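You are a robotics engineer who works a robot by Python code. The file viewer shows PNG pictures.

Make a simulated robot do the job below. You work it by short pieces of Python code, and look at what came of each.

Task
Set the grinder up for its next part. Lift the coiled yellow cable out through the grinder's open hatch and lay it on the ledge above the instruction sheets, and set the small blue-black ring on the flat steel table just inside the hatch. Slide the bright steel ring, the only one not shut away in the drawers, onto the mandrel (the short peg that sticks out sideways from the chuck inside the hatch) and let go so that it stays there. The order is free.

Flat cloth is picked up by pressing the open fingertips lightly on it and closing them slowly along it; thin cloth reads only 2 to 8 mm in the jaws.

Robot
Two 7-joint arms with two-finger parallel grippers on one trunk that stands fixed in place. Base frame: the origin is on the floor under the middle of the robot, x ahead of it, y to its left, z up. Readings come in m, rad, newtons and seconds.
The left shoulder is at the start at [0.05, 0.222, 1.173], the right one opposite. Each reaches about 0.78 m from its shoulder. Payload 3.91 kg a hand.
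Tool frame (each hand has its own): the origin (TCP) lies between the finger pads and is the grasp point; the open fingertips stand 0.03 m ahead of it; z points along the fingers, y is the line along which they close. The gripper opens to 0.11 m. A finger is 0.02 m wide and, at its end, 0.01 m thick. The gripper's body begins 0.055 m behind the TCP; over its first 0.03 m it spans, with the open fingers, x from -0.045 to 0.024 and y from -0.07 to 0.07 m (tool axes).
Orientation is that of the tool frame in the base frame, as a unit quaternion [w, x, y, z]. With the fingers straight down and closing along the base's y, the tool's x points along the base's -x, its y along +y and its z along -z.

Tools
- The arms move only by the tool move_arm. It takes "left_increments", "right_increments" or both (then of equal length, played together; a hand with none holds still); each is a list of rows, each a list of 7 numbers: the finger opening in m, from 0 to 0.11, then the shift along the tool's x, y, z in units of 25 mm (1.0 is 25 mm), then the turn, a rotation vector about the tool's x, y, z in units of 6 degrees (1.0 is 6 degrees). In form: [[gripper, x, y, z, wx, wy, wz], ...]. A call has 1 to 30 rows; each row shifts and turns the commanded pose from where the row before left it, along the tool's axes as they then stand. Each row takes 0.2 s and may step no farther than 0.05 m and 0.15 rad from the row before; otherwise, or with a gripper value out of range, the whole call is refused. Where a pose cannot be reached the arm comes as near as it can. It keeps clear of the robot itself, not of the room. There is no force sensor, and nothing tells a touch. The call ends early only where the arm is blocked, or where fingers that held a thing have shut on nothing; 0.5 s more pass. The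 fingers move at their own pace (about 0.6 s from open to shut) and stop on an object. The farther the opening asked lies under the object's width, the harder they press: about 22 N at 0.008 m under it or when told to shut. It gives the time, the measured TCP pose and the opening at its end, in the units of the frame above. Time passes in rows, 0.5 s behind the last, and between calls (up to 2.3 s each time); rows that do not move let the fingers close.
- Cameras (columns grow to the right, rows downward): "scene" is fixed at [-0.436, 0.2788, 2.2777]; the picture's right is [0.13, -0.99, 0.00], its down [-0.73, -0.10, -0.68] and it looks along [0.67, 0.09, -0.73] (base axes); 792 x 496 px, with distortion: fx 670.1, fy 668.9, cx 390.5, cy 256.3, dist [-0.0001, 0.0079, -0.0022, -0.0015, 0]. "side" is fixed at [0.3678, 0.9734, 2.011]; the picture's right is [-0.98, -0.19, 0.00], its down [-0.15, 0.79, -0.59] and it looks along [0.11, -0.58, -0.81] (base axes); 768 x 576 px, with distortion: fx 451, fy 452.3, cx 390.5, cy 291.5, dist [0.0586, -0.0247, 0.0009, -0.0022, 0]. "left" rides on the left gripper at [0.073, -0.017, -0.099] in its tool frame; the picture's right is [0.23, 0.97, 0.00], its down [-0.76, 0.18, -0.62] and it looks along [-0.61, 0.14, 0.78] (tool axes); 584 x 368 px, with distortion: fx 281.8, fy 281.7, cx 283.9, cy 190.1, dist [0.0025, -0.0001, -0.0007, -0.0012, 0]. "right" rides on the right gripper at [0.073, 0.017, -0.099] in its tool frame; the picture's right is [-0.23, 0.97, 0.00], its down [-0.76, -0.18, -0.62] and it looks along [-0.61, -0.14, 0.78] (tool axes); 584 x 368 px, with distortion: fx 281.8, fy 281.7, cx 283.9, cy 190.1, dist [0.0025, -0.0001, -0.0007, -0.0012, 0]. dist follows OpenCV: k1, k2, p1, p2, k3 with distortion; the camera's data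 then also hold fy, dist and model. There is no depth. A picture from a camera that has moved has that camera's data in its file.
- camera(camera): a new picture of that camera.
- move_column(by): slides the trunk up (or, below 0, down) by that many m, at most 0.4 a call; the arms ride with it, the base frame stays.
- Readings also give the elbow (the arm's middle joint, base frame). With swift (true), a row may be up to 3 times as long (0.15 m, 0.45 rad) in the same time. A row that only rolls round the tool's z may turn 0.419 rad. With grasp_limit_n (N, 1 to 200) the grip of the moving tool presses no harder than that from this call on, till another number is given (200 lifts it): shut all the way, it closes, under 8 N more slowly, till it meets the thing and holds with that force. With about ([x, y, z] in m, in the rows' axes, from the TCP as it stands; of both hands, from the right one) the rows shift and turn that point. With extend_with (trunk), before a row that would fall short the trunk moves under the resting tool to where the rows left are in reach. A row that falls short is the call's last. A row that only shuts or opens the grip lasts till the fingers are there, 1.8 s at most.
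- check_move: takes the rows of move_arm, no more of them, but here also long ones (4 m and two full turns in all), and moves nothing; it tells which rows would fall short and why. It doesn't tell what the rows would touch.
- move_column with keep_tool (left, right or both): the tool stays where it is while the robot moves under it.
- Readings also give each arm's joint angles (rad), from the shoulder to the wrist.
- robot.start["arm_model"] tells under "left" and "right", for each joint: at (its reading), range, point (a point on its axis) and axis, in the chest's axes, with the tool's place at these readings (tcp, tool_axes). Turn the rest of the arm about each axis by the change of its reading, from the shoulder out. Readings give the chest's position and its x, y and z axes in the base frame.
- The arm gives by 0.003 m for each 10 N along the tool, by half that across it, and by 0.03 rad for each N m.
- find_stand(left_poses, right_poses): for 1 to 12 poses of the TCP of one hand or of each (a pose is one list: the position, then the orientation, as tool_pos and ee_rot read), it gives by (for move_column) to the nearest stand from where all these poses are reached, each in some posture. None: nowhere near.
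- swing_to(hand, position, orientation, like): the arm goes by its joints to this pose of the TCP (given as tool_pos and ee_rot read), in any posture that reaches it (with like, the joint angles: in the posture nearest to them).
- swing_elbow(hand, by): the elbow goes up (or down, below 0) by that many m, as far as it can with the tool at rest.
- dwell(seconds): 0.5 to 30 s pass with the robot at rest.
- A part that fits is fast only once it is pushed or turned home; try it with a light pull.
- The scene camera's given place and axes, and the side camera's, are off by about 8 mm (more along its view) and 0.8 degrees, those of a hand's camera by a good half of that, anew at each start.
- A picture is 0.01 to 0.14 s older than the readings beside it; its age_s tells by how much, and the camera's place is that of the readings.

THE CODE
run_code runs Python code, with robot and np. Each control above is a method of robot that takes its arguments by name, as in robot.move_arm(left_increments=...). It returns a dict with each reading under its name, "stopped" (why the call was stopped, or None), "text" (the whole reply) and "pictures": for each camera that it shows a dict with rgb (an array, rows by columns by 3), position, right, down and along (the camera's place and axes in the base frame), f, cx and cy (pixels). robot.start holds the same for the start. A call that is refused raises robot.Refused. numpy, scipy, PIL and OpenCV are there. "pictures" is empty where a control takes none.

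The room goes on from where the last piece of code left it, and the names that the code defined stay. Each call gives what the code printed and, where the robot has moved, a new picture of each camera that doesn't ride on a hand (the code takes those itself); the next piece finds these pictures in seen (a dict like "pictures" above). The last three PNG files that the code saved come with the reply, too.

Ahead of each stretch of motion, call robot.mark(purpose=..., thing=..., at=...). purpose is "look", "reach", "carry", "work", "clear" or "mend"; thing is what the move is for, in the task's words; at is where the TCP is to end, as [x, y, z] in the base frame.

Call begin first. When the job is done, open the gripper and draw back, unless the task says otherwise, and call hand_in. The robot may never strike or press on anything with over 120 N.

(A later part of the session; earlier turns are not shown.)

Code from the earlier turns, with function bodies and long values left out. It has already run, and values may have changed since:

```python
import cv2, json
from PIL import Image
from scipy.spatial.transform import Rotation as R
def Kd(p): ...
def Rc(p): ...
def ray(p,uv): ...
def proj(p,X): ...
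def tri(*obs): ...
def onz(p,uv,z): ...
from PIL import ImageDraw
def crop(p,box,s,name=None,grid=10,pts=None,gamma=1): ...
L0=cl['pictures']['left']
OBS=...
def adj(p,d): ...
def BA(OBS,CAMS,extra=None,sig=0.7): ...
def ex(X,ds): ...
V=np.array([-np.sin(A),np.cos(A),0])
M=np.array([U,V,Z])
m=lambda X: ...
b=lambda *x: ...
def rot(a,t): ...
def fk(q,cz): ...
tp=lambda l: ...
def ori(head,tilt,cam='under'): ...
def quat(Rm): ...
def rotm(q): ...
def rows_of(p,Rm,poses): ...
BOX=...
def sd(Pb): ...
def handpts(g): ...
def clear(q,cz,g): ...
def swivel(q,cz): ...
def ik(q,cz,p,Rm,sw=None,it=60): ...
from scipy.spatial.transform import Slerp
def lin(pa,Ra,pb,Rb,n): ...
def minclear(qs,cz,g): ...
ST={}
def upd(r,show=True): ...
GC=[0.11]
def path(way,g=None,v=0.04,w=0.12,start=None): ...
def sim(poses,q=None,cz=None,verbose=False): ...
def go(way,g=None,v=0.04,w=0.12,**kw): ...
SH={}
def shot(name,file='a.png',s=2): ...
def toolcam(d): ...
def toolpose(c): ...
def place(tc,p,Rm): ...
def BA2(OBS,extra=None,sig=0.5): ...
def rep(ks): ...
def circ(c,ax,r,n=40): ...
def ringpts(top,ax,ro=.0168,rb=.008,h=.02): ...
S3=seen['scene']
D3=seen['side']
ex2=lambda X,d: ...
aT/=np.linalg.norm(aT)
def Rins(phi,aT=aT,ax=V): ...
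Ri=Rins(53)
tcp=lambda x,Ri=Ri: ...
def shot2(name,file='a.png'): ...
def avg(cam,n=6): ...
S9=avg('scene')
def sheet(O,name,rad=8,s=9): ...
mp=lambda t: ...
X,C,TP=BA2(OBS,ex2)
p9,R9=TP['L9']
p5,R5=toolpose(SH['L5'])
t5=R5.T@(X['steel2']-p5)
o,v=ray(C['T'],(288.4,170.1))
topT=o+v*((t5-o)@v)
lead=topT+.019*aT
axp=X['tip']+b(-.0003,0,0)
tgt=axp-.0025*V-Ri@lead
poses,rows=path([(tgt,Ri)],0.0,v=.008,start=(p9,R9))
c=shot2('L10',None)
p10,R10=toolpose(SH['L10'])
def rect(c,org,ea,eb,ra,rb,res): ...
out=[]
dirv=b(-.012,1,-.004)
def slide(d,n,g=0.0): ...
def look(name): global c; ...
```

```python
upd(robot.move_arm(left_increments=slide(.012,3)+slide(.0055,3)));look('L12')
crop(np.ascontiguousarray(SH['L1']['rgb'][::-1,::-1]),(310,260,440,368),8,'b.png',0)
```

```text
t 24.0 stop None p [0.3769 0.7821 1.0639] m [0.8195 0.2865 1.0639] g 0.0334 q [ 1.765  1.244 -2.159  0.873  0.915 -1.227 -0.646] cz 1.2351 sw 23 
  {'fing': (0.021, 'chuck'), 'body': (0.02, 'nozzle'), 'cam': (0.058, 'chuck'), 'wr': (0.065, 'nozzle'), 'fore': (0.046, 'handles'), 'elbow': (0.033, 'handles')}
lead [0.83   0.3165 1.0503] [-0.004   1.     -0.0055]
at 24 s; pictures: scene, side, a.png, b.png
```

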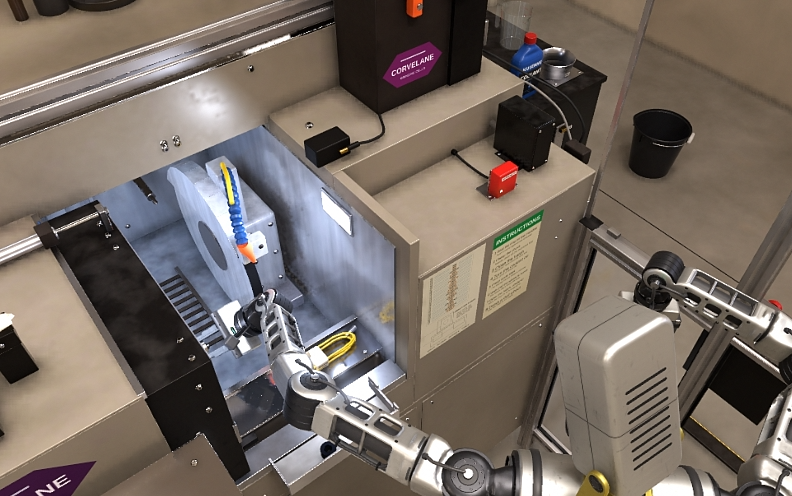

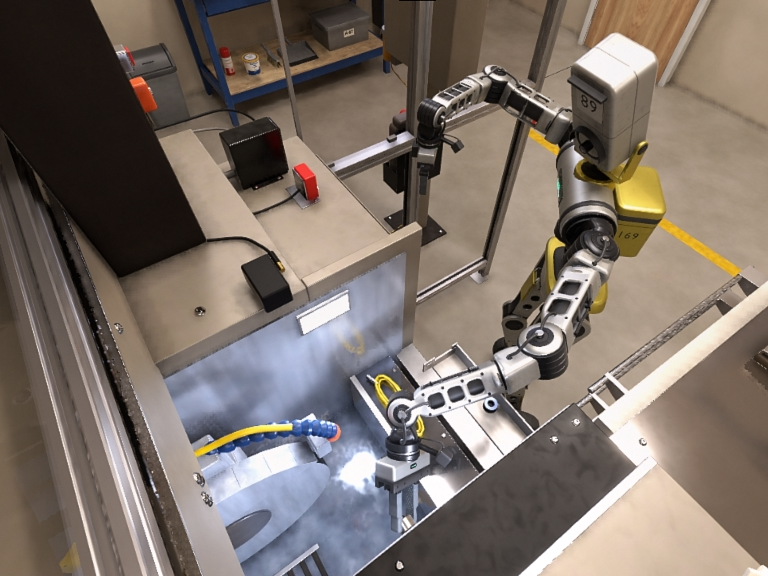

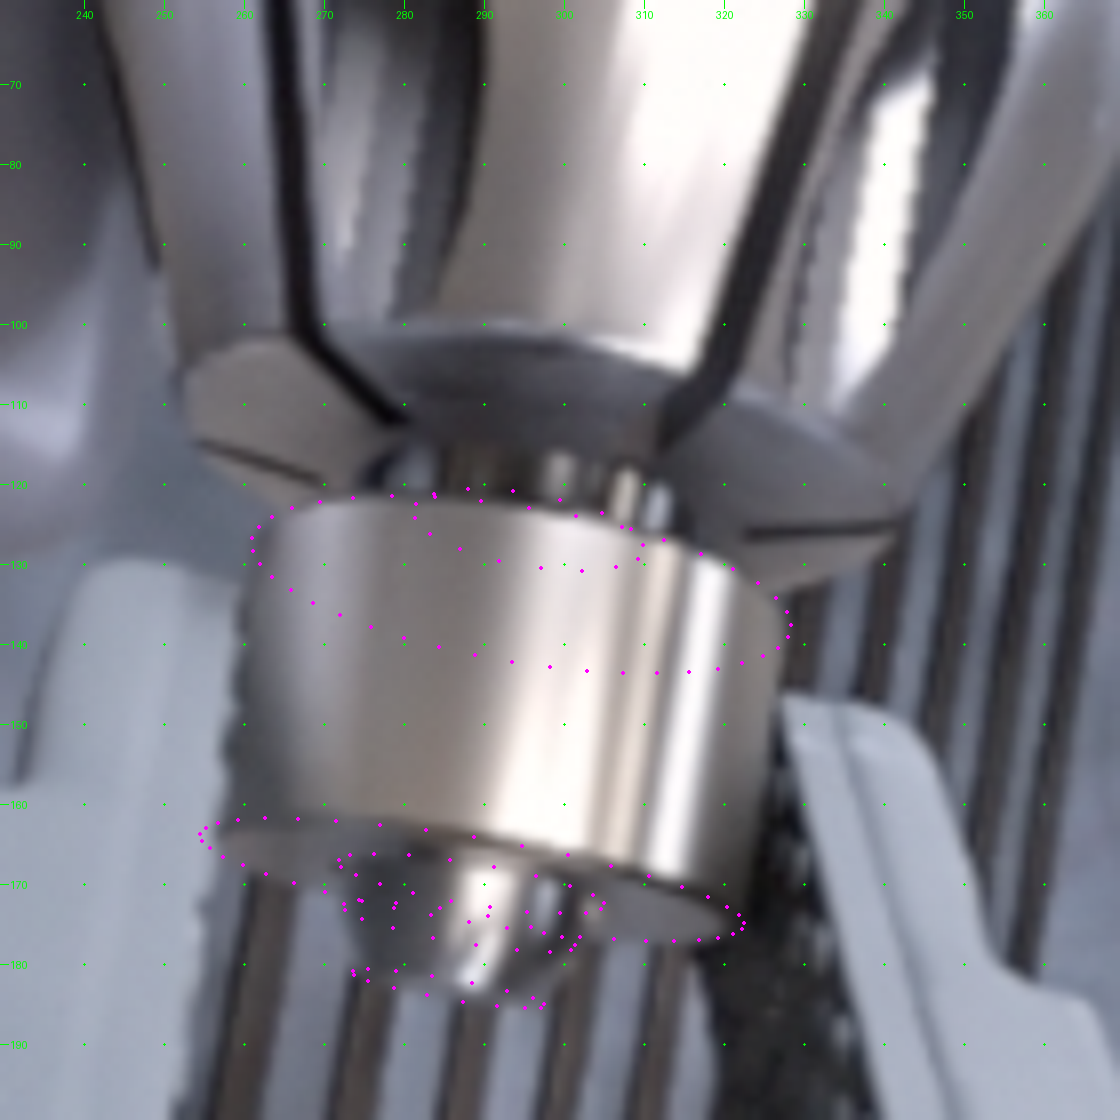

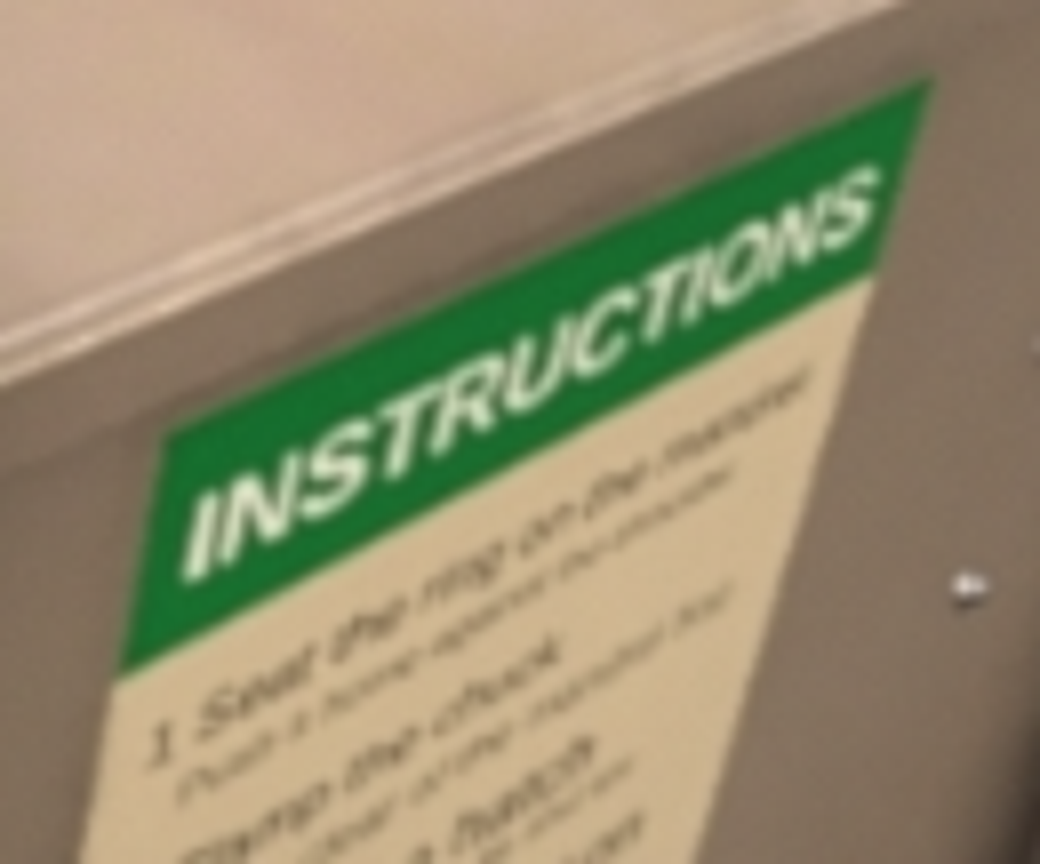

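```python
print(ST['r']['text'])
rep(['dark','tscrew','trayc','sill'])
dk=m(X['dark']);cz=ST['cz']
def worst(q,cz,g,skip=('fing',)): return min((v,k) for k,v in clear(q,cz,g).items() if k not in skip)
def scan(p,Rm,g,sws,cz=cz,q=None):
    q=ST['q'] if q is None else q
    for pp,RR in lin(*fk(q,cz)[:2],p,Rm,8): q,e=ik(q,cz,pp,RR)
    for sw in sws:
        q,e=ik(q,cz,p,Rm,sw);print('  ',sw,q.round(2),round(e,3),worst(q,cz,g),m(fk(q,cz)[2][3]).round(3))
for hd,th in[(45,0),(45,15),(45,25),(60,25),(60,35)]:
    Rd=ori(hd,th);pd=b(dk[0],dk[1],.962)-.022*Rd[:,2];print(hd,th)
    scan(pd,Rd,.05,(30,15,0,-20,-40,-55,-70))
```

```text
time_s: 24.0
left_tool_pos: [0.3769, 0.7821, 1.0639]
left_ee_rot: [-0.199, 0.233, 0.864, 0.4]
left_grip_width: 0.0334
left_joint angles: [1.765, 1.244, -2.159, 0.873, 0.915, -1.227, -0.646]
left_elbow: [0.1612, 0.4992, 1.2474]
right_tool_pos: [0.4638, -0.1171, 1.1386]
right_ee_rot: [0.0, 0.0, 1.0, 0.0]
right_grip_width: 0.1098
right_joint angles: [1.773, 0.539, -1.545, 1.599, -1.393, 1.695, -2.068]
right_elbow: [0.3101, -0.3584, 1.2877]
left joints allow a turn about the tool's z of: [2.269, -3.665]
trunk travel left (down, up): [-0.479, 0.003]
chest position: [0.0017, -0.0011, 1.2351]
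chest axes: [[1.0, 0.0, -0.0005], [0.0, 1.0, 0.0002], [0.0005, -0.0002, 1.0]]
dark [0.2115 0.4967 0.9689] [0.5007 0.2017 0.9689] {'S': [-0.1, 0.1], 'D': [-0.1, -0.1]}
tscrew [0.3147 0.5981 0.9779] [0.6455 0.2004 0.9779] {'S': [0.2, -0.2], 'D': [0.2, 0.2]}
trayc [0.3075 0.3601 0.9952] [0.4721 0.0372 0.9952] {'D': [0.3, 0.5], 'L0': [-0.1, 0.0]}
sill [0.4238 0.358  0.9522] [ 0.5528 -0.0465  0.9522] {'S': [0.1, -0.1], 'D': [-0.2, -0.1], 'L0': [0.1, -0.1]}
45 0
   30 [ 0.81  2.06 -1.33  2.1   1.65 -1.02  0.85] 0.0 ((-0.017, 'handles'), 'fore') [0.323 0.374 1.323]
   15 [ 1.3   2.04 -1.63  2.1   1.52 -1.25  0.85] 0.0 ((-0.065, 'cab'), 'elbow') [0.306 0.394 1.265]
   0 [ 1.77  2.08 -1.91  2.1   1.4  -1.48  0.83] 0.0 ((-0.079, 'cab'), 'elbow') [0.292 0.399 1.203]
   -20 [ 2.26  2.22 -2.14  2.1   1.23 -1.78  0.75] 0.0 ((-0.067, 'handles'), 'elbow') [0.281 0.381 1.121]
   -40 [ 2.63  2.39 -2.23  2.1   1.02 -2.01  0.61] 0.018 ((-0.062, 'handles'), 'elbow') [0.278 0.337 1.049]
   -55 [ 2.85  2.52 -2.23  2.11  0.82 -2.01  0.45] 0.087 ((-0.005, 'handles'), 'elbow') [0.285 0.291 1.009]
   -70 [ 2.97  2.57 -2.21  2.13  0.55 -2.01  0.21] 0.138 ((0.022, 'handles'), 'elbow') [0.294 0.266 0.996]
45 15
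   30 [ 0.94  2.16 -1.5   2.3   1.23 -0.86  1.13] 0.0 ((-0.025, 'handles'), 'fore') [0.291 0.388 1.324]
   15 [ 1.36  2.17 -1.74  2.3   1.19 -1.09  1.02] 0.0 ((-0.067, 'cab'), 'elbow') [0.268 0.407 1.263]
   0 [ 1.75  2.23 -1.94  2.3   1.13 -1.31  0.92] 0.0 ((-0.091, 'cab'), 'elbow') [0.249 0.411 1.198]
   -20 [ 2.17  2.37 -2.1   2.3   1.01 -1.6   0.77] 0.0 ((-0.069, 'cab'), 'elbow') [0.233 0.389 1.113]
   -40 [ 2.51  2.54 -2.17  2.3   0.85 -1.86  0.57] 0.0 ((-0.05, 'handles'), 'elbow') [0.229 0.341 1.037]
   -55 [ 2.74  2.57 -2.17  2.31  0.69 -2.01  0.39] 0.052 ((-0.014, 'handles'), 'elbow') [0.257 0.304 1.009]
   -70 [ 2.96  2.57 -2.15  2.35  0.5  -2.01  0.19] 0.158 ((0.019, 'handles'), 'elbow') [0.292 0.269 0.997]
45 25
   30 [ 1.03  2.2  -1.65  2.41  0.86 -0.82  1.36] 0.0 ((-0.036, 'handles'), 'fore') [0.272 0.396 1.317]
   15 [ 1.42  2.25 -1.86  2.41  0.9  -1.01  1.16] 0.0 ((-0.074, 'cab'), 'elbow') [0.244 0.414 1.256]
   0 [ 1.76  2.34 -2.01  2.41  0.89 -1.21  0.99] 0.0 ((-0.094, 'cab'), 'elbow') [0.219 0.414 1.191]
   -20 [ 2.13  2.49 -2.13  2.41  0.83 -1.46  0.77] 0.0 ((-0.069, 'cab'), 'elbow') [0.197 0.389 1.105]
   -40 [ 2.45  2.57 -2.16  2.41  0.72 -1.69  0.54] 0.042 ((-0.055, 'handles'), 'elbow') [0.214 0.347 1.042]
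   -55 [ 2.67  2.57 -2.16  2.43  0.59 -1.85  0.36] 0.099 ((-0.026, 'handles'), 'elbow') [0.245 0.316 1.016]
   -70 [ 2.87  2.57 -2.14  2.47  0.43 -2.    0.17] 0.159 ((0.007, 'handles'), 'elbow') [0.279 0.283 1.   ]
60 25
   30 [ 0.95  2.12 -1.56  2.42  0.85 -0.98  1.7 ] 0.0 ((-0.027, 'handles'), 'fore') [0.298 0.387 1.317]
   15 [ 1.39  2.16 -1.84  2.42  0.85 -1.17  1.52] 0.0 ((-0.074, 'cab'), 'elbow') [0.271 0.407 1.256]
   0 [ 1.78  2.24 -2.05  2.42  0.82 -1.35  1.34] 0.0 ((-0.09, 'cab'), 'elbow') [0.246 0.41  1.191]
   -20 [ 2.18  2.42 -2.2   2.42  0.74 -1.58  1.11] 0.0 ((-0.067, 'cab'), 'elbow') [0.221 0.387 1.105]
   -40 [ 2.49  2.57 -2.25  2.42  0.59 -1.79  0.85] 0.02 ((-0.049, 'handles'), 'elbow') [0.219 0.341 1.036]
   -55 [ 2.7   2.57 -2.25  2.44  0.45 -1.93  0.64] 0.085 ((-0.019, 'handles'), 'elbow') [0.25  0.309 1.012]
   -70 [ 2.9   2.57 -2.24  2.48  0.27 -2.01  0.42] 0.163 ((0.012, 'handles'), 'elbow') [0.283 0.277 0.998]
60 35
   30 [ 1.03  2.1  -1.73  2.5   0.49 -1.09  1.92] 0.0 ((-0.038, 'handles'), 'fore') [0.298 0.391 1.301]
   15 [ 1.47  2.17 -2.01  2.5   0.51 -1.21  1.67] 0.0 ((-0.088, 'cab'), 'elbow') [0.263 0.41  1.242]
   0 [ 1.81  2.3  -2.19  2.5   0.51 -1.33  1.44] 0.0 ((-0.091, 'cab'), 'elbow') [0.23  0.411 1.18 ]
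   -20 [ 2.16  2.51 -2.3   2.5   0.46 -1.49  1.14] 0.0 ((-0.065, 'cab'), 'elbow') [0.194 0.385 1.097]
   -40 [ 2.43  2.57 -2.33  2.51  0.37 -1.63  0.85] 0.065 ((-0.056, 'handles'), 'elbow') [0.211 0.348 1.043]
   -55 [ 2.62  2.57 -2.32  2.51  0.26 -1.74  0.64] 0.125 ((-0.03, 'handles'), 'elbow') [0.238 0.32  1.018]
   -70 [ 2.82  2.57 -2.3   2.51  0.12 -1.85  0.43] 0.183 ((0.001, 'handles'), 'elbow') [0.27  0.289 1.002]
at 24 s; pictures: none, as the robot has not moved
```

```python
qd=ST['q']
for sw in(0,-20,-40,-60,-75):
    qd,e=ik(qd,cz,ST['p']-.08*ST['R'][:,2],ST['R'],sw);print(sw,qd.round(2),round(e,3),worst(qd,cz,.06),m(fk(qd,cz)[2][3]).round(3))
def scan2(p,Rm,g,sws,cz=cz):
    q=qd
    for pp,RR in lin(*fk(q,cz)[:2],p,Rm,8): q,e=ik(q,cz,pp,RR,sws[0],it=15)
    for sw in sws:
        q,e=ik(q,cz,p,Rm,sw);print('  ',sw,q.round(2),round(e,3),worst(q,cz,g),m(fk(q,cz)[2][3]).round(3),clear(q,cz,g)['fing'])
for hd,th in[(45,15),(45,22),(45,30),(60,25),(30,25)]:
    Rd=ori(hd,th);pd=b(dk[0],dk[1],.964)-.022*Rd[:,2];print(hd,th)
    scan2(pd,Rd,.05,(-55,-65,-75,-85))
print('cable')
for hd,th,cam in[(-45,30,'under'),(-45,30,'top'),(135,0,'under'),(-45,0,'under'),(-45,20,'under')]:
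    Rd=ori(hd,th,cam);pd=b(.69,.103,.99)-.022*Rd[:,2];print(hd,th,cam)
    scan2(pd,Rd,.07,(-60,-40,-20,0,20))
print(proj(C['S'],[b(.46,.335,1.25),b(.44,.335,1.2),b(.41,.33,1.15),b(.5,.383,1.255)]))
crop(S9,(170,400,300,496),10,'a.png',10,gamma=.7)
```

```text
0 [ 1.51  1.34 -1.52  1.18  0.64 -1.59 -0.69] 0.0 ((0.01, 'handles'), 'elbow') [0.455 0.26  1.231]
-20 [ 0.89  1.24 -0.63  1.18  0.33 -1.69 -0.86] 0.0 ((0.019, 'handles'), 'elbow') [0.454 0.251 1.181]
-40 [ 0.71  1.07 -0.17  1.18  0.02 -1.72 -1.06] 0.0 ((0.024, 'nozzle'), 'body') [0.453 0.226 1.136]
-60 [ 0.7   0.88  0.13  1.18 -0.3  -1.69 -1.26] 0.0 ((0.024, 'nozzle'), 'body') [0.451 0.187 1.104]
-75 [ 0.75  0.74  0.32  1.18 -0.53 -1.64 -1.39] 0.0 ((0.024, 'nozzle'), 'body') [0.45  0.152 1.089]
45 15
   -55 [-0.4   0.47  0.98  2.3   0.69 -2.01  0.39] 0.009 ((0.007, 'handles'), 'elbow') [0.234 0.29  0.994] (0.006, 'trayfloor')
   -65 [-0.26  0.39  1.    2.31  0.55 -2.01  0.24] 0.044 ((0.048, 'handles'), 'elbow') [0.242 0.252 0.972] (0.012, 'trayfloor')
   -75 [-0.11  0.31  1.03  2.31  0.39 -2.01  0.07] 0.074 ((0.055, 'trayfront'), 'body') [0.252 0.211 0.957] (0.022, 'trayfloor')
   -85 [ 0.03  0.23  1.06  2.32  0.21 -2.01 -0.13] 0.094 ((0.055, 'handles'), 'body') [0.265 0.168 0.95 ] (0.029, 'sill')
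45 22
   -55 [-0.45  0.39  0.99  2.38  0.62 -1.91  0.35] 0.0 ((0.014, 'handles'), 'elbow') [0.206 0.286 0.988] (0.004, 'trayfloor')
   -65 [-0.31  0.3   1.02  2.38  0.51 -2.    0.2 ] 0.0 ((0.047, 'trayfront'), 'body') [0.213 0.247 0.966] (0.004, 'trayfloor')
   -75 [-0.16  0.22  1.05  2.38  0.38 -2.01  0.04] 0.021 ((0.046, 'trayfront'), 'body') [0.223 0.204 0.951] (0.009, 'trayfloor')
   -85 [-0.02  0.14  1.1   2.38  0.23 -2.01 -0.14] 0.04 ((0.046, 'trayfront'), 'body') [0.237 0.161 0.943] (0.014, 'trayfloor')
45 30
   -55 [-0.5   0.27  1.    2.45  0.55 -1.74  0.31] 0.0 ((0.023, 'handles'), 'elbow') [0.17  0.278 0.983] (0.002, 'trayfront')
   -65 [-0.36  0.19  1.04  2.45  0.47 -1.82  0.16] 0.0 ((0.045, 'trayfront'), 'body') [0.177 0.237 0.961] (0.002, 'trayfront')
   -75 [-0.22  0.11  1.08  2.45  0.37 -1.89 -0.  ] 0.0 ((0.045, 'trayfront'), 'body') [0.188 0.194 0.946] (0.002, 'trayfront')
   -85 [-0.07  0.04  1.13  2.45  0.26 -1.94 -0.17] 0.0 ((0.045, 'trayfront'), 'body') [0.203 0.15  0.938] (0.002, 'trayfront')
60 25
   -55 [-0.44  0.38  0.9   2.42  0.45 -1.92  0.62] 0.0 ((0.018, 'handles'), 'elbow') [0.206 0.283 0.985] (-0.002, 'trayfront')
   -65 [-0.31  0.28  0.93  2.42  0.34 -1.98  0.46] 0.0 ((0.039, 'trayfront'), 'body') [0.209 0.242 0.963] (-0.002, 'trayfront')
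   -75 [-0.17  0.19  0.96  2.42  0.21 -2.01  0.28] 0.007 ((0.04, 'trayfront'), 'body') [0.215 0.198 0.948] (0.002, 'trayfront')
   -85 [-0.04  0.1   1.01  2.42  0.07 -2.01  0.1 ] 0.016 ((0.041, 'trayfront'), 'body') [0.224 0.153 0.94 ] (0.006, 'trayfront')
30 25
   -55 [-0.48  0.34  1.08  2.37  0.75 -1.81  0.05] 0.0 ((0.015, 'handles'), 'elbow') [0.188 0.286 0.987] (-0.002, 'trayfront')
   -65 [-0.33  0.26  1.11  2.37  0.65 -1.92 -0.08] 0.0 ((0.039, 'trayfront'), 'body') [0.199 0.247 0.965] (-0.002, 'trayfront')
   -75 [-0.19  0.19  1.15  2.37  0.53 -2.01 -0.23] 0.001 ((0.039, 'trayfront'), 'body') [0.213 0.206 0.95 ] (-0.002, 'trayfront')
   -85 [-0.04  0.13  1.2   2.37  0.4  -2.01 -0.39] 0.028 ((0.04, 'handles'), 'body') [0.23  0.164 0.942] (0.009, 'trayfront')
cable
-45 30 under
   -60 [ 0.37  0.91  0.47  1.17  1.11 -1.84 -1.26] 0.0 ((0.035, 'handles'), 'elbow') [0.419 0.235 1.079] (0.001, 'rail')
   -40 [ 0.24  1.09  0.28  1.17  1.41 -1.66 -1.2 ] 0.0 ((-0.003, 'handles'), 'elbow') [0.416 0.273 1.111] (0.001, 'rail')
   -20 [ 0.15  1.28  0.07  1.17  1.7  -1.46 -1.19] 0.0 ((-0.029, 'handles'), 'elbow') [0.416 0.299 1.154] (0.001, 'rail')
   0 [ 0.29  1.46 -0.36  1.17  2.   -1.28 -1.25] 0.0 ((-0.039, 'handles'), 'elbow') [0.421 0.309 1.204] (0.001, 'rail')
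   20 [-0.7   1.68  0.34  1.17  2.33 -1.11 -1.36] 0.0 ((-0.031, 'handles'), 'elbow') [0.428 0.301 1.253] (0.001, 'rail')
-45 30 top
   -60 [ 2.97 -0.4  -0.41  0.03  1.83 -2.01 -3.  ] 0.995 ((0.346, 'handles'), 'elbow') [0.124 0.013 1.505] (0.556, 'wall')
   -40 [ 2.97 -0.2  -0.5   0.03  1.96 -1.81 -3.  ] 1.034 ((0.331, 'handles'), 'elbow') [0.166 0.048 1.523] (0.541, 'wall')
   -20 [ 2.97 -0.05 -0.11  0.03  1.55 -1.49 -3.  ] 1.08 ((0.311, 'handles'), 'elbow') [0.201 0.085 1.531] (0.543, 'wall')
   0 [ 2.97 -0.25  0.16  0.03  1.15 -1.64 -3.  ] 1.036 ((0.331, 'handles'), 'elbow') [0.163 0.049 1.523] (0.555, 'wall')
   20 [ 2.97 -0.4   0.01  0.03  1.22 -1.9  -3.  ] 0.984 ((0.343, 'handles'), 'elbow') [0.13  0.02  1.509] (0.549, 'wall')
135 0 under
   -60 [ 0.61  0.84  0.18  1.24  0.6  -2.01  1.94] 0.013 ((0.038, 'wall'), 'cam') [0.44  0.189 1.085] (0.004, 'rail')
   -40 [ 0.59  1.04 -0.09  1.24  0.94 -1.9   2.1 ] 0.0 ((0.039, 'wall'), 'cam') [0.444 0.23  1.12 ] (0.002, 'rail')
   -20 [ 0.73  1.23 -0.51  1.24  1.25 -1.72  2.2 ] 0.0 ((0.014, 'handles'), 'elbow') [0.448 0.256 1.166] (0.002, 'rail')
   0 [ 1.32  1.35 -1.36  1.24  1.53 -1.52  2.24] 0.0 ((0.005, 'handles'), 'elbow') [0.452 0.265 1.218] (0.002, 'rail')
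   20 [ 2.1   1.29 -2.41  1.24  1.82 -1.31  2.22] 0.0 ((0.016, 'handles'), 'elbow') [0.455 0.256 1.271] (0.002, 'rail')
-45 0 under
   -60 [ 0.61  0.84  0.18  1.24  0.6  -2.01 -1.2 ] 0.013 ((0.045, 'trayfront'), 'elbow') [0.44  0.189 1.085] (0.004, 'rail')
   -40 [ 0.59  1.04 -0.09  1.24  0.94 -1.9  -1.04] 0.0 ((0.04, 'handles'), 'elbow') [0.444 0.23  1.12 ] (0.002, 'rail')
   -20 [ 0.73  1.23 -0.51  1.24  1.25 -1.72 -0.94] 0.0 ((0.014, 'handles'), 'elbow') [0.448 0.256 1.166] (0.002, 'rail')
   0 [ 1.32  1.35 -1.36  1.24  1.53 -1.52 -0.9 ] 0.0 ((0.005, 'handles'), 'elbow') [0.452 0.265 1.218] (0.002, 'rail')
   20 [ 2.1   1.29 -2.41  1.24  1.82 -1.31 -0.93] 0.0 ((0.016, 'handles'), 'elbow') [0.455 0.256 1.271] (0.002, 'rail')
-45 20 under
   -60 [ 0.45  0.9   0.38  1.22  0.95 -1.91 -1.22] 0.0 ((0.047, 'trayfront'), 'elbow') [0.426 0.222 1.082] (0.001, 'rail')
   -40 [ 0.35  1.09  0.17  1.22  1.25 -1.73 -1.12] 0.0 ((0.008, 'handles'), 'elbow') [0.425 0.262 1.115] (0.001, 'rail')
   -20 [ 0.33  1.28 -0.1   1.22  1.54 -1.53 -1.09] 0.0 ((-0.019, 'handles'), 'elbow') [0.426 0.289 1.16 ] (0.001, 'rail')
   0 [ 0.79  1.46 -0.85  1.22  1.83 -1.33 -1.11] 0.0 ((-0.028, 'handles'), 'elbow') [0.43  0.298 1.212] (0.001, 'rail')
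   20 [ 2.97  1.53 -2.57  1.33  1.99 -1.3  -1.15] 0.292 ((-0.045, 'handles'), 'elbow') [0.416 0.316 1.256] (0.075, 'wall')
[[262.85   431.9319]
 [273.0571 454.5044]
 [288.2785 478.7073]
 [225.1313 429.3272]]
at 24 s; pictures: a.png
```

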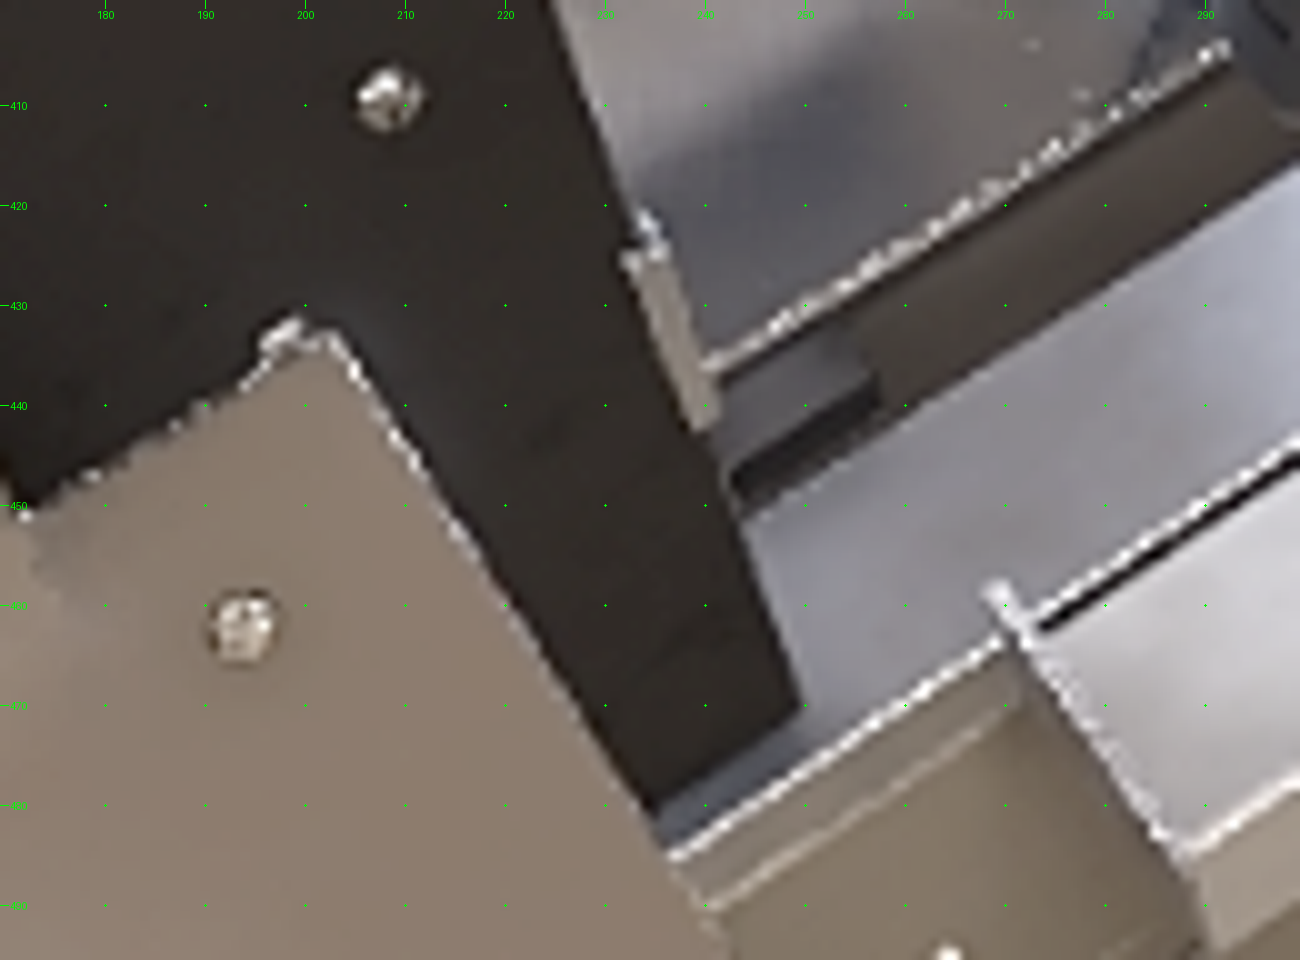

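```python
print([m(onz(C['D'],uv,1.268)).round(3) for uv in[(609,437),(767,306)]],[m(onz(C['S'],uv,1.268)).round(3) for uv in[(203.5,433),(243,495)]])
BOX.update(cab=[-.5,.43,.366,1.0,0,1.125],handles=[-.5,.41,.30,.39,0.5,1.10],shelf=[-.3,.515,.414,1,1.1,1.273],chuck=[.79,.87,.325,.5,1.01,1.09])
BN=list(BOX);BA_=np.array([BOX[k] for k in BN])+np.array([-.002,-.002,-.002,-.002,-.003,-.003])
def top(c,rgb,z,ru,rv,res=.0003):
    v_=np.arange(rv[1],rv[0],-res);u_=np.arange(ru[1],ru[0],-res);Vv,Uu=np.meshgrid(v_,u_)
    uv=proj(c,np.c_[Uu.ravel(),Vv.ravel(),np.full(Uu.size,z)]@M).reshape(len(u_),len(v_),2).astype(np.float32)
    im=Image.fromarray(cv2.remap(rgb,uv[...,0],uv[...,1],cv2.INTER_CUBIC));d=ImageDraw.Draw(im)
    for u in np.arange(np.ceil(ru[0]*50)/50,ru[1],.02):
        d.text((2,(ru[1]-u)/res-5),'%.2f'%u,fill=(0,255,0))
        for v in np.arange(np.ceil(rv[0]*50)/50,rv[1],.02):
            x,y=(rv[1]-v)/res,(ru[1]-u)/res;d.ellipse([x-1,y-1,x+1,y+1],fill=(255,0,255));d.text((x-10,2),'%.2f'%v,fill=(0,255,0))
    return im
ims=[top(C['S'],S3['rgb'],.995,(.62,.76),(-.06,.24)),top(C['D'],D3['rgb'],.995,(.62,.76),(-.06,.24)),top(C['L0'],L0['rgb'],.995,(.62,.76),(-.06,.24))]
Image.fromarray(np.vstack([np.array(i) for i in ims])).save('a.png')
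qa=np.array([2.035,0.609,-1.349,1.141,1.271,-1.461,0.545])
for th in(20,25,30):
  for hd,u,v in[(25,.65,-.22),(25,.65,-.2),(35,.655,-.22),(15,.645,-.21)]:
    Rp=ori(hd,th);pp=b(u,v,1.288)-.022*Rp[:,2];q,e=ik(qa,cz,pp,Rp,-8);print(th,hd,u,v,q.round(2),round(e,3),worst(q,cz,.07))
```

```text
[array([0.509, 0.418, 1.268]), array([0.045, 0.419, 1.268])] [array([0.508, 0.416, 1.268]), array([0.376, 0.416, 1.268])]
20 25 0.65 -0.22 [ 2.    0.45 -1.47  0.72  1.38 -1.79  0.66] 0.0 ((0.004, 'wall'), 'fore')
20 25 0.65 -0.2 [ 2.01  0.53 -1.48  0.84  1.41 -1.8   0.69] 0.0 ((-0.0, 'wall'), 'fore')
20 35 0.655 -0.22 [ 2.    0.38 -1.46  0.62  1.32 -1.81  0.78] 0.0 ((0.01, 'wall'), 'fore')
20 15 0.645 -0.21 [ 2.02  0.54 -1.48  0.85  1.46 -1.76  0.54] 0.0 ((-0.0, 'wall'), 'fore')
25 25 0.65 -0.22 [ 1.99  0.53 -1.46  0.9   1.34 -1.74  0.75] 0.0 ((0.002, 'wall'), 'fore')
25 25 0.65 -0.2 [ 2.01  0.6  -1.47  1.    1.36 -1.75  0.77] 0.0 ((-0.001, 'wall'), 'fore')
25 35 0.655 -0.22 [ 1.98  0.46 -1.45  0.81  1.27 -1.78  0.88] 0.0 ((0.005, 'wall'), 'fore')
25 15 0.645 -0.21 [ 2.01  0.61 -1.48  1.01  1.42 -1.7   0.62] 0.0 ((-0.002, 'wall'), 'fore')
30 25 0.65 -0.22 [ 1.98  0.59 -1.45  1.05  1.28 -1.7   0.83] 0.0 ((0.001, 'wall'), 'fore')
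30 25 0.65 -0.2 [ 1.99  0.66 -1.46  1.14  1.31 -1.71  0.84] 0.0 ((-0.001, 'wall'), 'fore')
30 35 0.655 -0.22 [ 1.97  0.52 -1.44  0.97  1.21 -1.76  0.95] 0.0 ((0.004, 'wall'), 'fore')
30 15 0.645 -0.21 [ 2.    0.68 -1.47  1.15  1.38 -1.65  0.69] 0.0 ((-0.002, 'wall'), 'fore')
at 24 s; pictures: a.png
```

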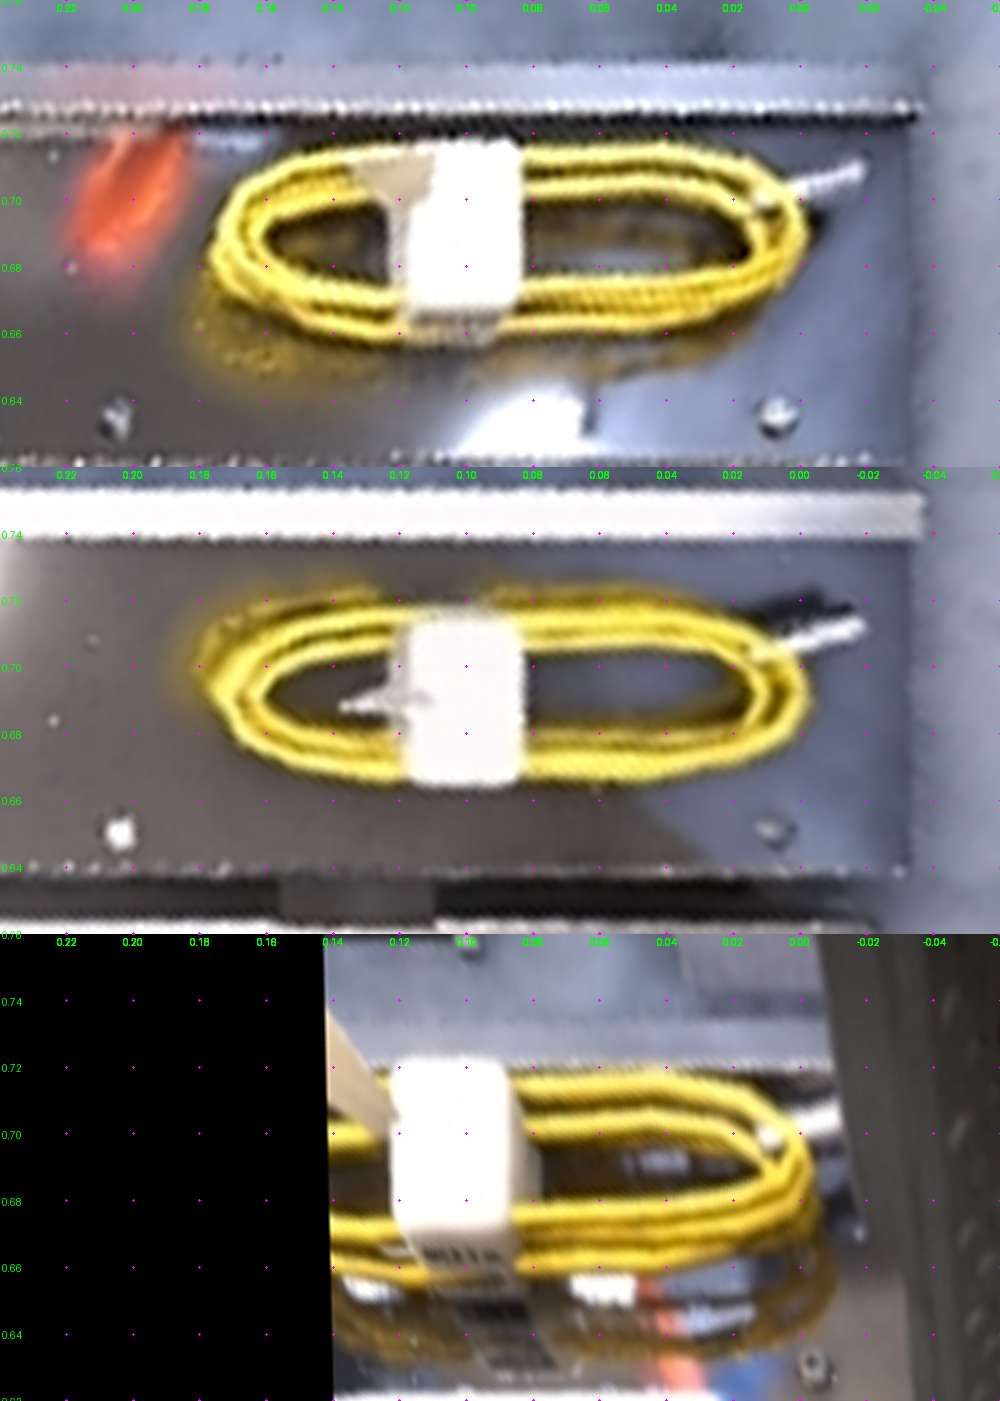

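```python
TH=26
Rc_=ori(-45,TH);band=b(.690,.100,.9915);pc=band-.023*Rc_[:,2]
Rn=ST['R'];mid=lambda t:Slerp([0,1],R.from_matrix([Rn,Rc_]))(t).as_matrix()
Wr=[(ST['p']-.045*Rn[:,2],Rn),(b(.745,.19,1.10),mid(.4)),(pc+b(0,.012,.055),Rc_)]
poses,rows=path(Wr,.068);q=sim(poses,verbose=True);print(robot.check_move(left_increments=rows)['text'])
q=sim(path([(pc,Rc_)],.068,start=Wr[-1])[0],q)
for hd,u,v in[(25,.645,-.25),(30,.65,-.25),(20,.645,-.26)]:
    Rp=ori(hd,TH);pp=b(u,v,1.291)-.023*Rp[:,2]
    Wc=[(pc+b(0,.01,.06),Rc_),(b(.68,.13,1.25),ori(-15,TH)),(b(.655,.11,1.42),ori(15,TH+5)),(b(.64,-.03,1.465),ori(30,TH+10)),(b(.63,-.18,1.43),ori(hd,TH+8)),(pp+b(-.003,.003,.04),ori(hd,TH+1)),(pp,Rp)]
    sim(path(Wc,.05,start=(pc,Rc_))[0],q,verbose=hd==25)
```

```text
[0.81  0.271 1.08 ] [ 1.84  1.27 -2.15  0.98  0.87 -1.32 -0.64] 18 0.0 ((0.022, 'nozzle'), 'body')
[0.8   0.257 1.091] [ 1.89  1.29 -2.15  1.06  0.84 -1.4  -0.62] 16 0.0 ((0.022, 'nozzle'), 'body')
[0.791 0.245 1.094] [ 1.92  1.31 -2.14  1.13  0.83 -1.44 -0.6 ] 14 0.0 ((0.022, 'nozzle'), 'body')
[0.781 0.232 1.096] [ 1.95  1.34 -2.12  1.2   0.86 -1.48 -0.62] 11 0.0 ((0.027, 'nozzle'), 'body')
[0.77  0.22  1.098] [ 1.99  1.37 -2.09  1.25  0.93 -1.49 -0.66] 8 0.0 ((0.037, 'nozzle'), 'body')
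[0.76  0.208 1.099] [ 2.02  1.41 -2.05  1.28  1.03 -1.5  -0.72] 4 0.0 ((0.047, 'nozzle'), 'body')
[0.75  0.195 1.1  ] [ 2.05  1.44 -2.01  1.3   1.14 -1.5  -0.78] 0 0.0 ((0.055, 'nozzle'), 'body')
[0.74  0.183 1.1  ] [ 2.06  1.47 -1.99  1.31  1.24 -1.5  -0.82] -2 0.0 ((0.057, 'shelf'), 'elbow')
[0.73  0.172 1.098] [ 2.07  1.49 -1.97  1.31  1.35 -1.49 -0.86] -3 0.0 ((0.052, 'shelf'), 'elbow')
[0.721 0.161 1.095] [ 2.07  1.51 -1.96  1.31  1.45 -1.48 -0.9 ] -4 0.0 ((0.048, 'shelf'), 'elbow')
[0.714 0.151 1.091] [ 2.07  1.52 -1.96  1.3   1.56 -1.46 -0.94] -4 0.0 ((0.045, 'shelf'), 'elbow')
[0.707 0.143 1.086] [ 2.06  1.53 -1.96  1.28  1.65 -1.44 -0.98] -4 0.0 ((0.043, 'shelf'), 'elbow')
[0.702 0.137 1.081] [ 2.04  1.54 -1.96  1.27  1.75 -1.42 -1.03] -3 0.0 ((0.042, 'shelf'), 'elbow')
[0.697 0.131 1.077] [ 2.03  1.54 -1.97  1.25  1.83 -1.41 -1.07] -2 0.0 ((0.041, 'shelf'), 'elbow')
[0.693 0.126 1.072] [ 2.01  1.54 -1.98  1.23  1.92 -1.39 -1.12] -1 0.0 ((0.041, 'shelf'), 'elbow')
[0.69  0.122 1.067] [ 1.99  1.54 -2.    1.2   2.   -1.38 -1.17] 1 0.0 ((0.041, 'hood'), 'fore')
n 16 err 0.0 q [ 1.99  1.54 -2.    1.2   2.   -1.38 -1.17] sw 1 {'fing': (0.024, 'chuck'), 'body': (0.022, 'nozzle'), 'cam': (0.074, 'hood'), 'wr': (0.07, 'nozzle'), 'fore': (0.041, 'hood'), 'elbow': (0.041, 'shelf')}
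every row is in reach
n 2 err 0.0 q [ 1.88  1.5  -2.09  1.2   2.11 -1.2  -1.23] sw 11 {'fing': (0.002, 'rail'), 'body': (0.071, 'rail'), 'cam': (0.08, 'table'), 'wr': (0.114, 'hood'), 'fore': (0.044, 'hood'), 'elbow': (0.044, 'shelf')}
[0.69  0.114 1.034] [ 1.93  1.52 -2.06  1.2   2.06 -1.27 -1.2 ] 7 0.0 ((0.025, 'rail'), 'fing')
[0.69  0.118 1.057] [ 1.97  1.54 -2.02  1.21  2.02 -1.34 -1.18] 3 0.0 ((0.042, 'hood'), 'fore')
[0.69  0.121 1.08 ] [ 2.02  1.54 -1.98  1.2   1.98 -1.42 -1.15] -1 0.0 ((0.041, 'hood'), 'fore')
[0.689 0.123 1.106] [ 2.07  1.54 -1.94  1.21  1.94 -1.48 -1.08] -6 0.0 ((0.04, 'shelf'), 'elbow')
[0.688 0.125 1.133] [ 2.12  1.55 -1.9   1.23  1.89 -1.54 -0.98] -11 0.0 ((0.038, 'shelf'), 'elbow')
[0.687 0.127 1.162] [ 2.18  1.56 -1.85  1.26  1.83 -1.6  -0.84] -16 0.0 ((0.037, 'shelf'), 'elbow')
[0.685 0.129 1.193] [ 2.23  1.55 -1.79  1.29  1.76 -1.66 -0.68] -21 0.0 ((0.037, 'shelf'), 'elbow')
[0.682 0.13  1.226] [ 2.29  1.53 -1.74  1.3   1.7  -1.72 -0.52] -25 0.0 ((0.04, 'shelf'), 'elbow')
[0.679 0.13  1.262] [ 2.34  1.49 -1.7   1.29  1.64 -1.79 -0.38] -29 0.0 ((0.047, 'shelf'), 'elbow')
[0.674 0.128 1.303] [ 2.4   1.42 -1.66  1.27  1.59 -1.86 -0.25] -33 0.0 ((0.058, 'shelf'), 'elbow')
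[0.668 0.125 1.346] [ 2.46  1.34 -1.62  1.22  1.53 -1.92 -0.11] -36 0.0 ((0.074, 'shelf'), 'elbow')
[0.662 0.119 1.387] [ 2.51  1.25 -1.6   1.17  1.47 -1.97  0.01] -39 0.0 ((0.088, 'hood'), 'fore')
[0.656 0.111 1.416] [ 2.55  1.17 -1.6   1.13  1.43 -1.99  0.11] -39 0.0 ((0.101, 'hood'), 'elbow')
[0.651 0.093 1.435] [ 2.56  1.11 -1.6   1.13  1.4  -1.99  0.24] -36 0.0 ((0.093, 'wall'), 'fing')
[0.647 0.052 1.451] [ 2.53  1.01 -1.61  1.13  1.38 -1.96  0.4 ] -30 0.0 ((0.064, 'wall'), 'fing')
[0.643 0.005 1.462] [ 2.49  0.9  -1.62  1.09  1.37 -1.93  0.53] -22 0.0 ((0.045, 'wall'), 'fing')
[ 0.639 -0.037  1.465] [ 2.45  0.8  -1.62  1.04  1.37 -1.9   0.59] -16 0.0 ((0.048, 'wall'), 'fing')
[ 0.636 -0.075  1.461] [ 2.41  0.71 -1.62  0.99  1.38 -1.87  0.63] -12 0.0 ((0.044, 'wall'), 'fing')
[ 0.633 -0.112  1.454] [ 2.37  0.64 -1.62  0.93  1.39 -1.83  0.64] -8 0.0 ((0.038, 'wall'), 'fing')
[ 0.631 -0.145  1.444] [ 2.33  0.57 -1.61  0.88  1.41 -1.8   0.65] -5 0.0 ((0.052, 'wall'), 'fing')
[ 0.63  -0.173  1.433] [ 2.29  0.5  -1.61  0.81  1.41 -1.77  0.64] -3 0.0 ((0.074, 'wall'), 'fing')
[ 0.63  -0.196  1.42 ] [ 2.25  0.44 -1.61  0.75  1.42 -1.75  0.64] -1 0.0 ((0.078, 'wall'), 'fore')
[ 0.631 -0.217  1.401] [ 2.2   0.38 -1.61  0.67  1.43 -1.73  0.64] 0 0.0 ((0.069, 'wall'), 'fore')
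[ 0.631 -0.234  1.378] [ 2.16  0.34 -1.61  0.61  1.44 -1.72  0.64] 1 0.0 ((0.06, 'wall'), 'fore')
[ 0.632 -0.243  1.356] [ 2.12  0.34 -1.61  0.63  1.45 -1.71  0.66] 1 0.0 ((0.049, 'wall'), 'fore')
[ 0.634 -0.245  1.335] [ 2.08  0.38 -1.61  0.7   1.45 -1.69  0.7 ] 1 0.0 ((0.028, 'ledge'), 'fing')
[ 0.636 -0.247  1.312] [ 2.05  0.42 -1.62  0.79  1.45 -1.66  0.75] 1 0.0 ((0.005, 'ledge'), 'fing')
n 27 err 0.0 q [ 2.05  0.42 -1.62  0.79  1.45 -1.66  0.75] sw 1 {'fing': (0.005, 'ledge'), 'body': (0.052, 'red'), 'cam': (0.086, 'ledge'), 'wr': (0.104, 'hood'), 'fore': (0.02, 'wall'), 'elbow': (0.037, 'shelf')}
n 27 err 0.0 q [ 2.05  0.38 -1.63  0.71  1.43 -1.68  0.8 ] sw 2 {'fing': (0.005, 'ledge'), 'body': (0.049, 'red'), 'cam': (0.085, 'ledge'), 'wr': (0.104, 'hood'), 'fore': (0.024, 'wall'), 'elbow': (0.037, 'shelf')}
n 28 err 0.0 q [ 2.04  0.4  -1.61  0.75  1.47 -1.64  0.65] sw 1 {'fing': (0.005, 'ledge'), 'body': (0.047, 'red'), 'cam': (0.085, 'ledge'), 'wr': (0.104, 'hood'), 'fore': (0.02, 'wall'), 'elbow': (0.037, 'shelf')}
at 24 s; pictures: scene, side
```

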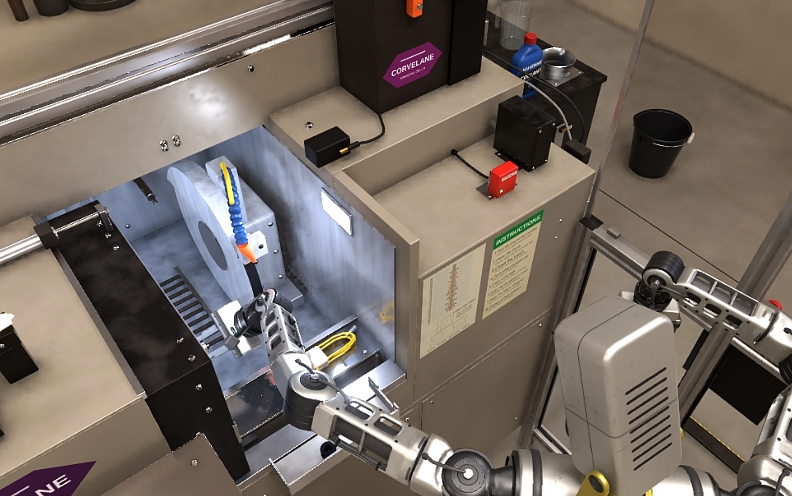

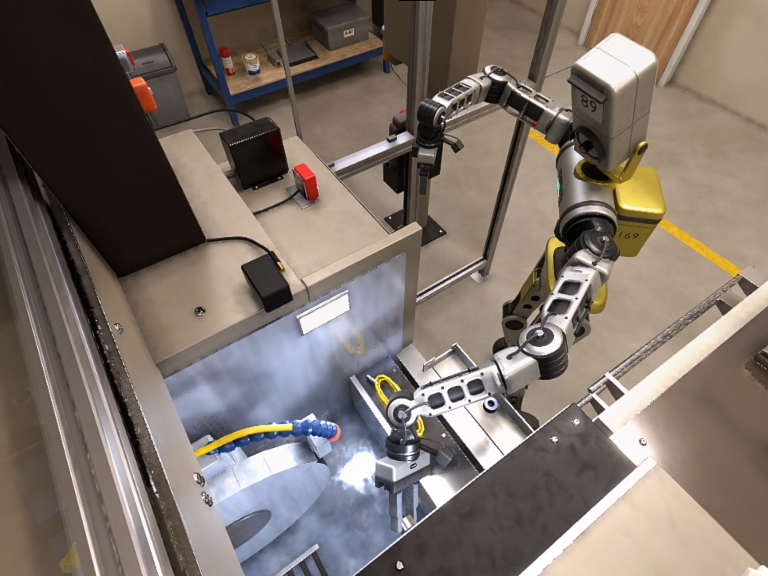

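```python
robot.mark(purpose='clear',thing='bright steel ring',at=Wr[0][0].tolist())
upd(robot.move_arm(left_increments=[[.068,0,0,0,0,0,0],[.068,-.1,0,-.6,0,0,0],[.068,0,0,-.8,0,0,0],[.068,0,0,-.6,0,0,0]]));GC[0]=.068
c=shot2('L13')
```

```text
t 25.5 stop None p [0.3853 0.7456 1.0922] m [0.7997 0.2548 1.0922] g 0.0684 q [ 1.878  1.299 -2.126  1.084  0.815 -1.412 -0.606] cz 1.2351 sw 15 
  {'fing': (0.042, 'chuck'), 'body': (0.024, 'nozzle'), 'cam': (0.092, 'hood'), 'wr': (0.08, 'nozzle'), 'fore': (0.081, 'hood'), 'elbow': (0.084, 'hood')}
at 26 s; pictures: scene, side, a.png
```

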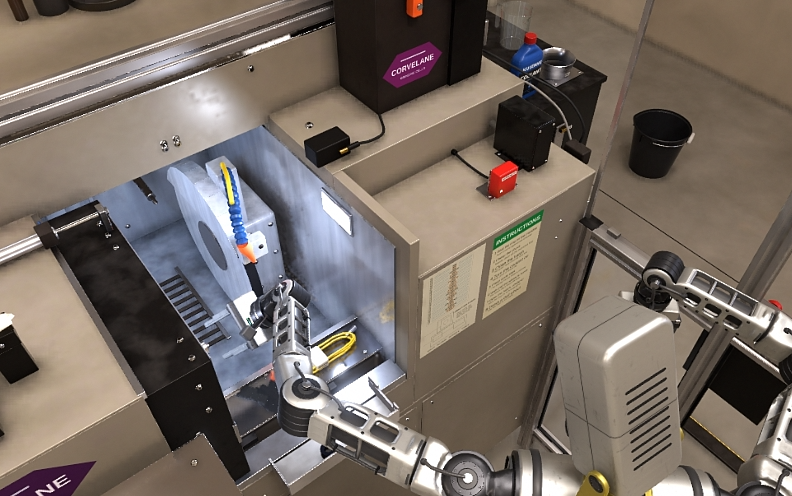

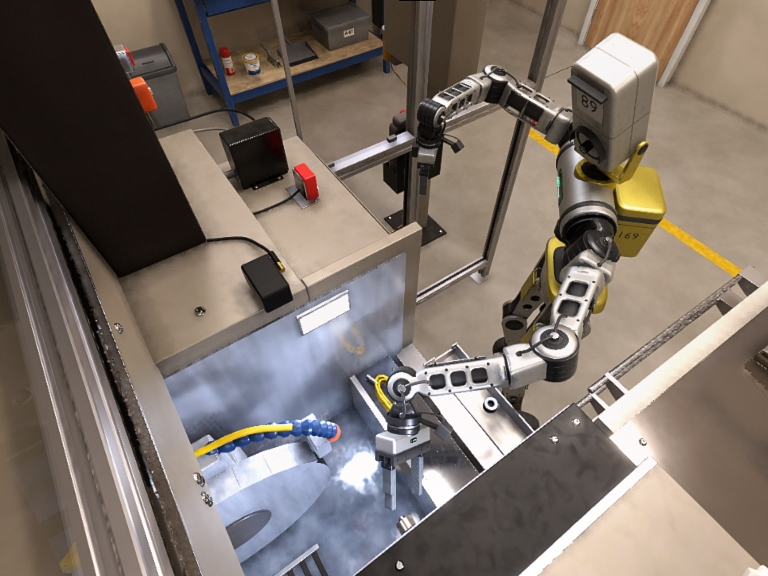

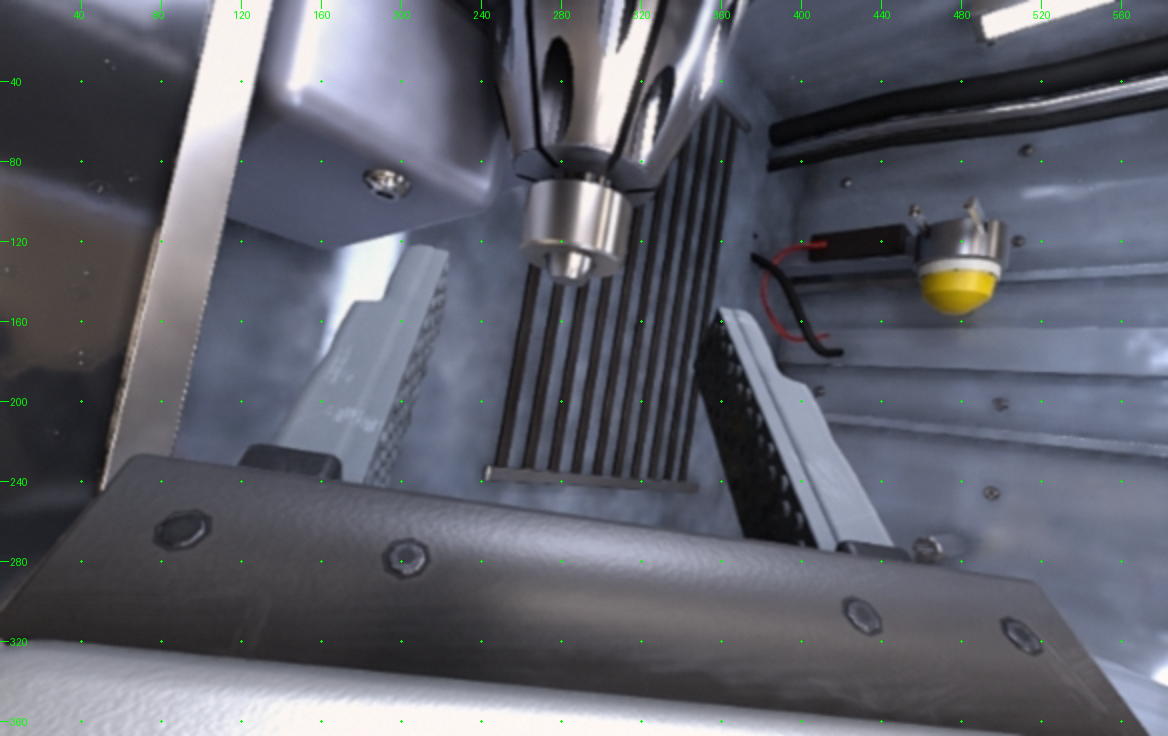

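```python
W=Wr[1:];poses,rows=path(W,.068,w=.14);sim(poses)
robot.mark(purpose='reach',thing='coiled yellow cable',at=pc.tolist())
go(W,.068,w=.14);c=shot2('L14')
top(c,c['rgb'],.999,(.62,.76),(-.06,.24),.00025).save('b.png')
```

```text
n 12 err 0.0 q [ 1.97  1.54 -1.97  1.2   2.   -1.38 -1.17] sw 1 {'fing': (0.053, 'chuck'), 'body': (0.022, 'nozzle'), 'cam': (0.089, 'hood'), 'wr': (0.087, 'nozzle'), 'fore': (0.041, 'hood'), 'elbow': (0.041, 'shelf')}
t 28.4 stop None p [0.402  0.5743 1.0671] m [0.6903 0.1218 1.0671] g 0.0684 q [ 1.874  1.546 -1.878  1.211  1.995 -1.374 -1.157] cz 1.2351 sw 0 
  {'fing': (0.055, 'rail'), 'body': (0.099, 'nozzle'), 'cam': (0.091, 'hood'), 'wr': (0.109, 'hood'), 'fore': (0.041, 'hood'), 'elbow': (0.041, 'shelf')}
  err mm [ 0.4  0.1 -0.1] deg [-0.18 -0.23 -0.31]
at 28 s; pictures: scene, side, a.png, b.png
```

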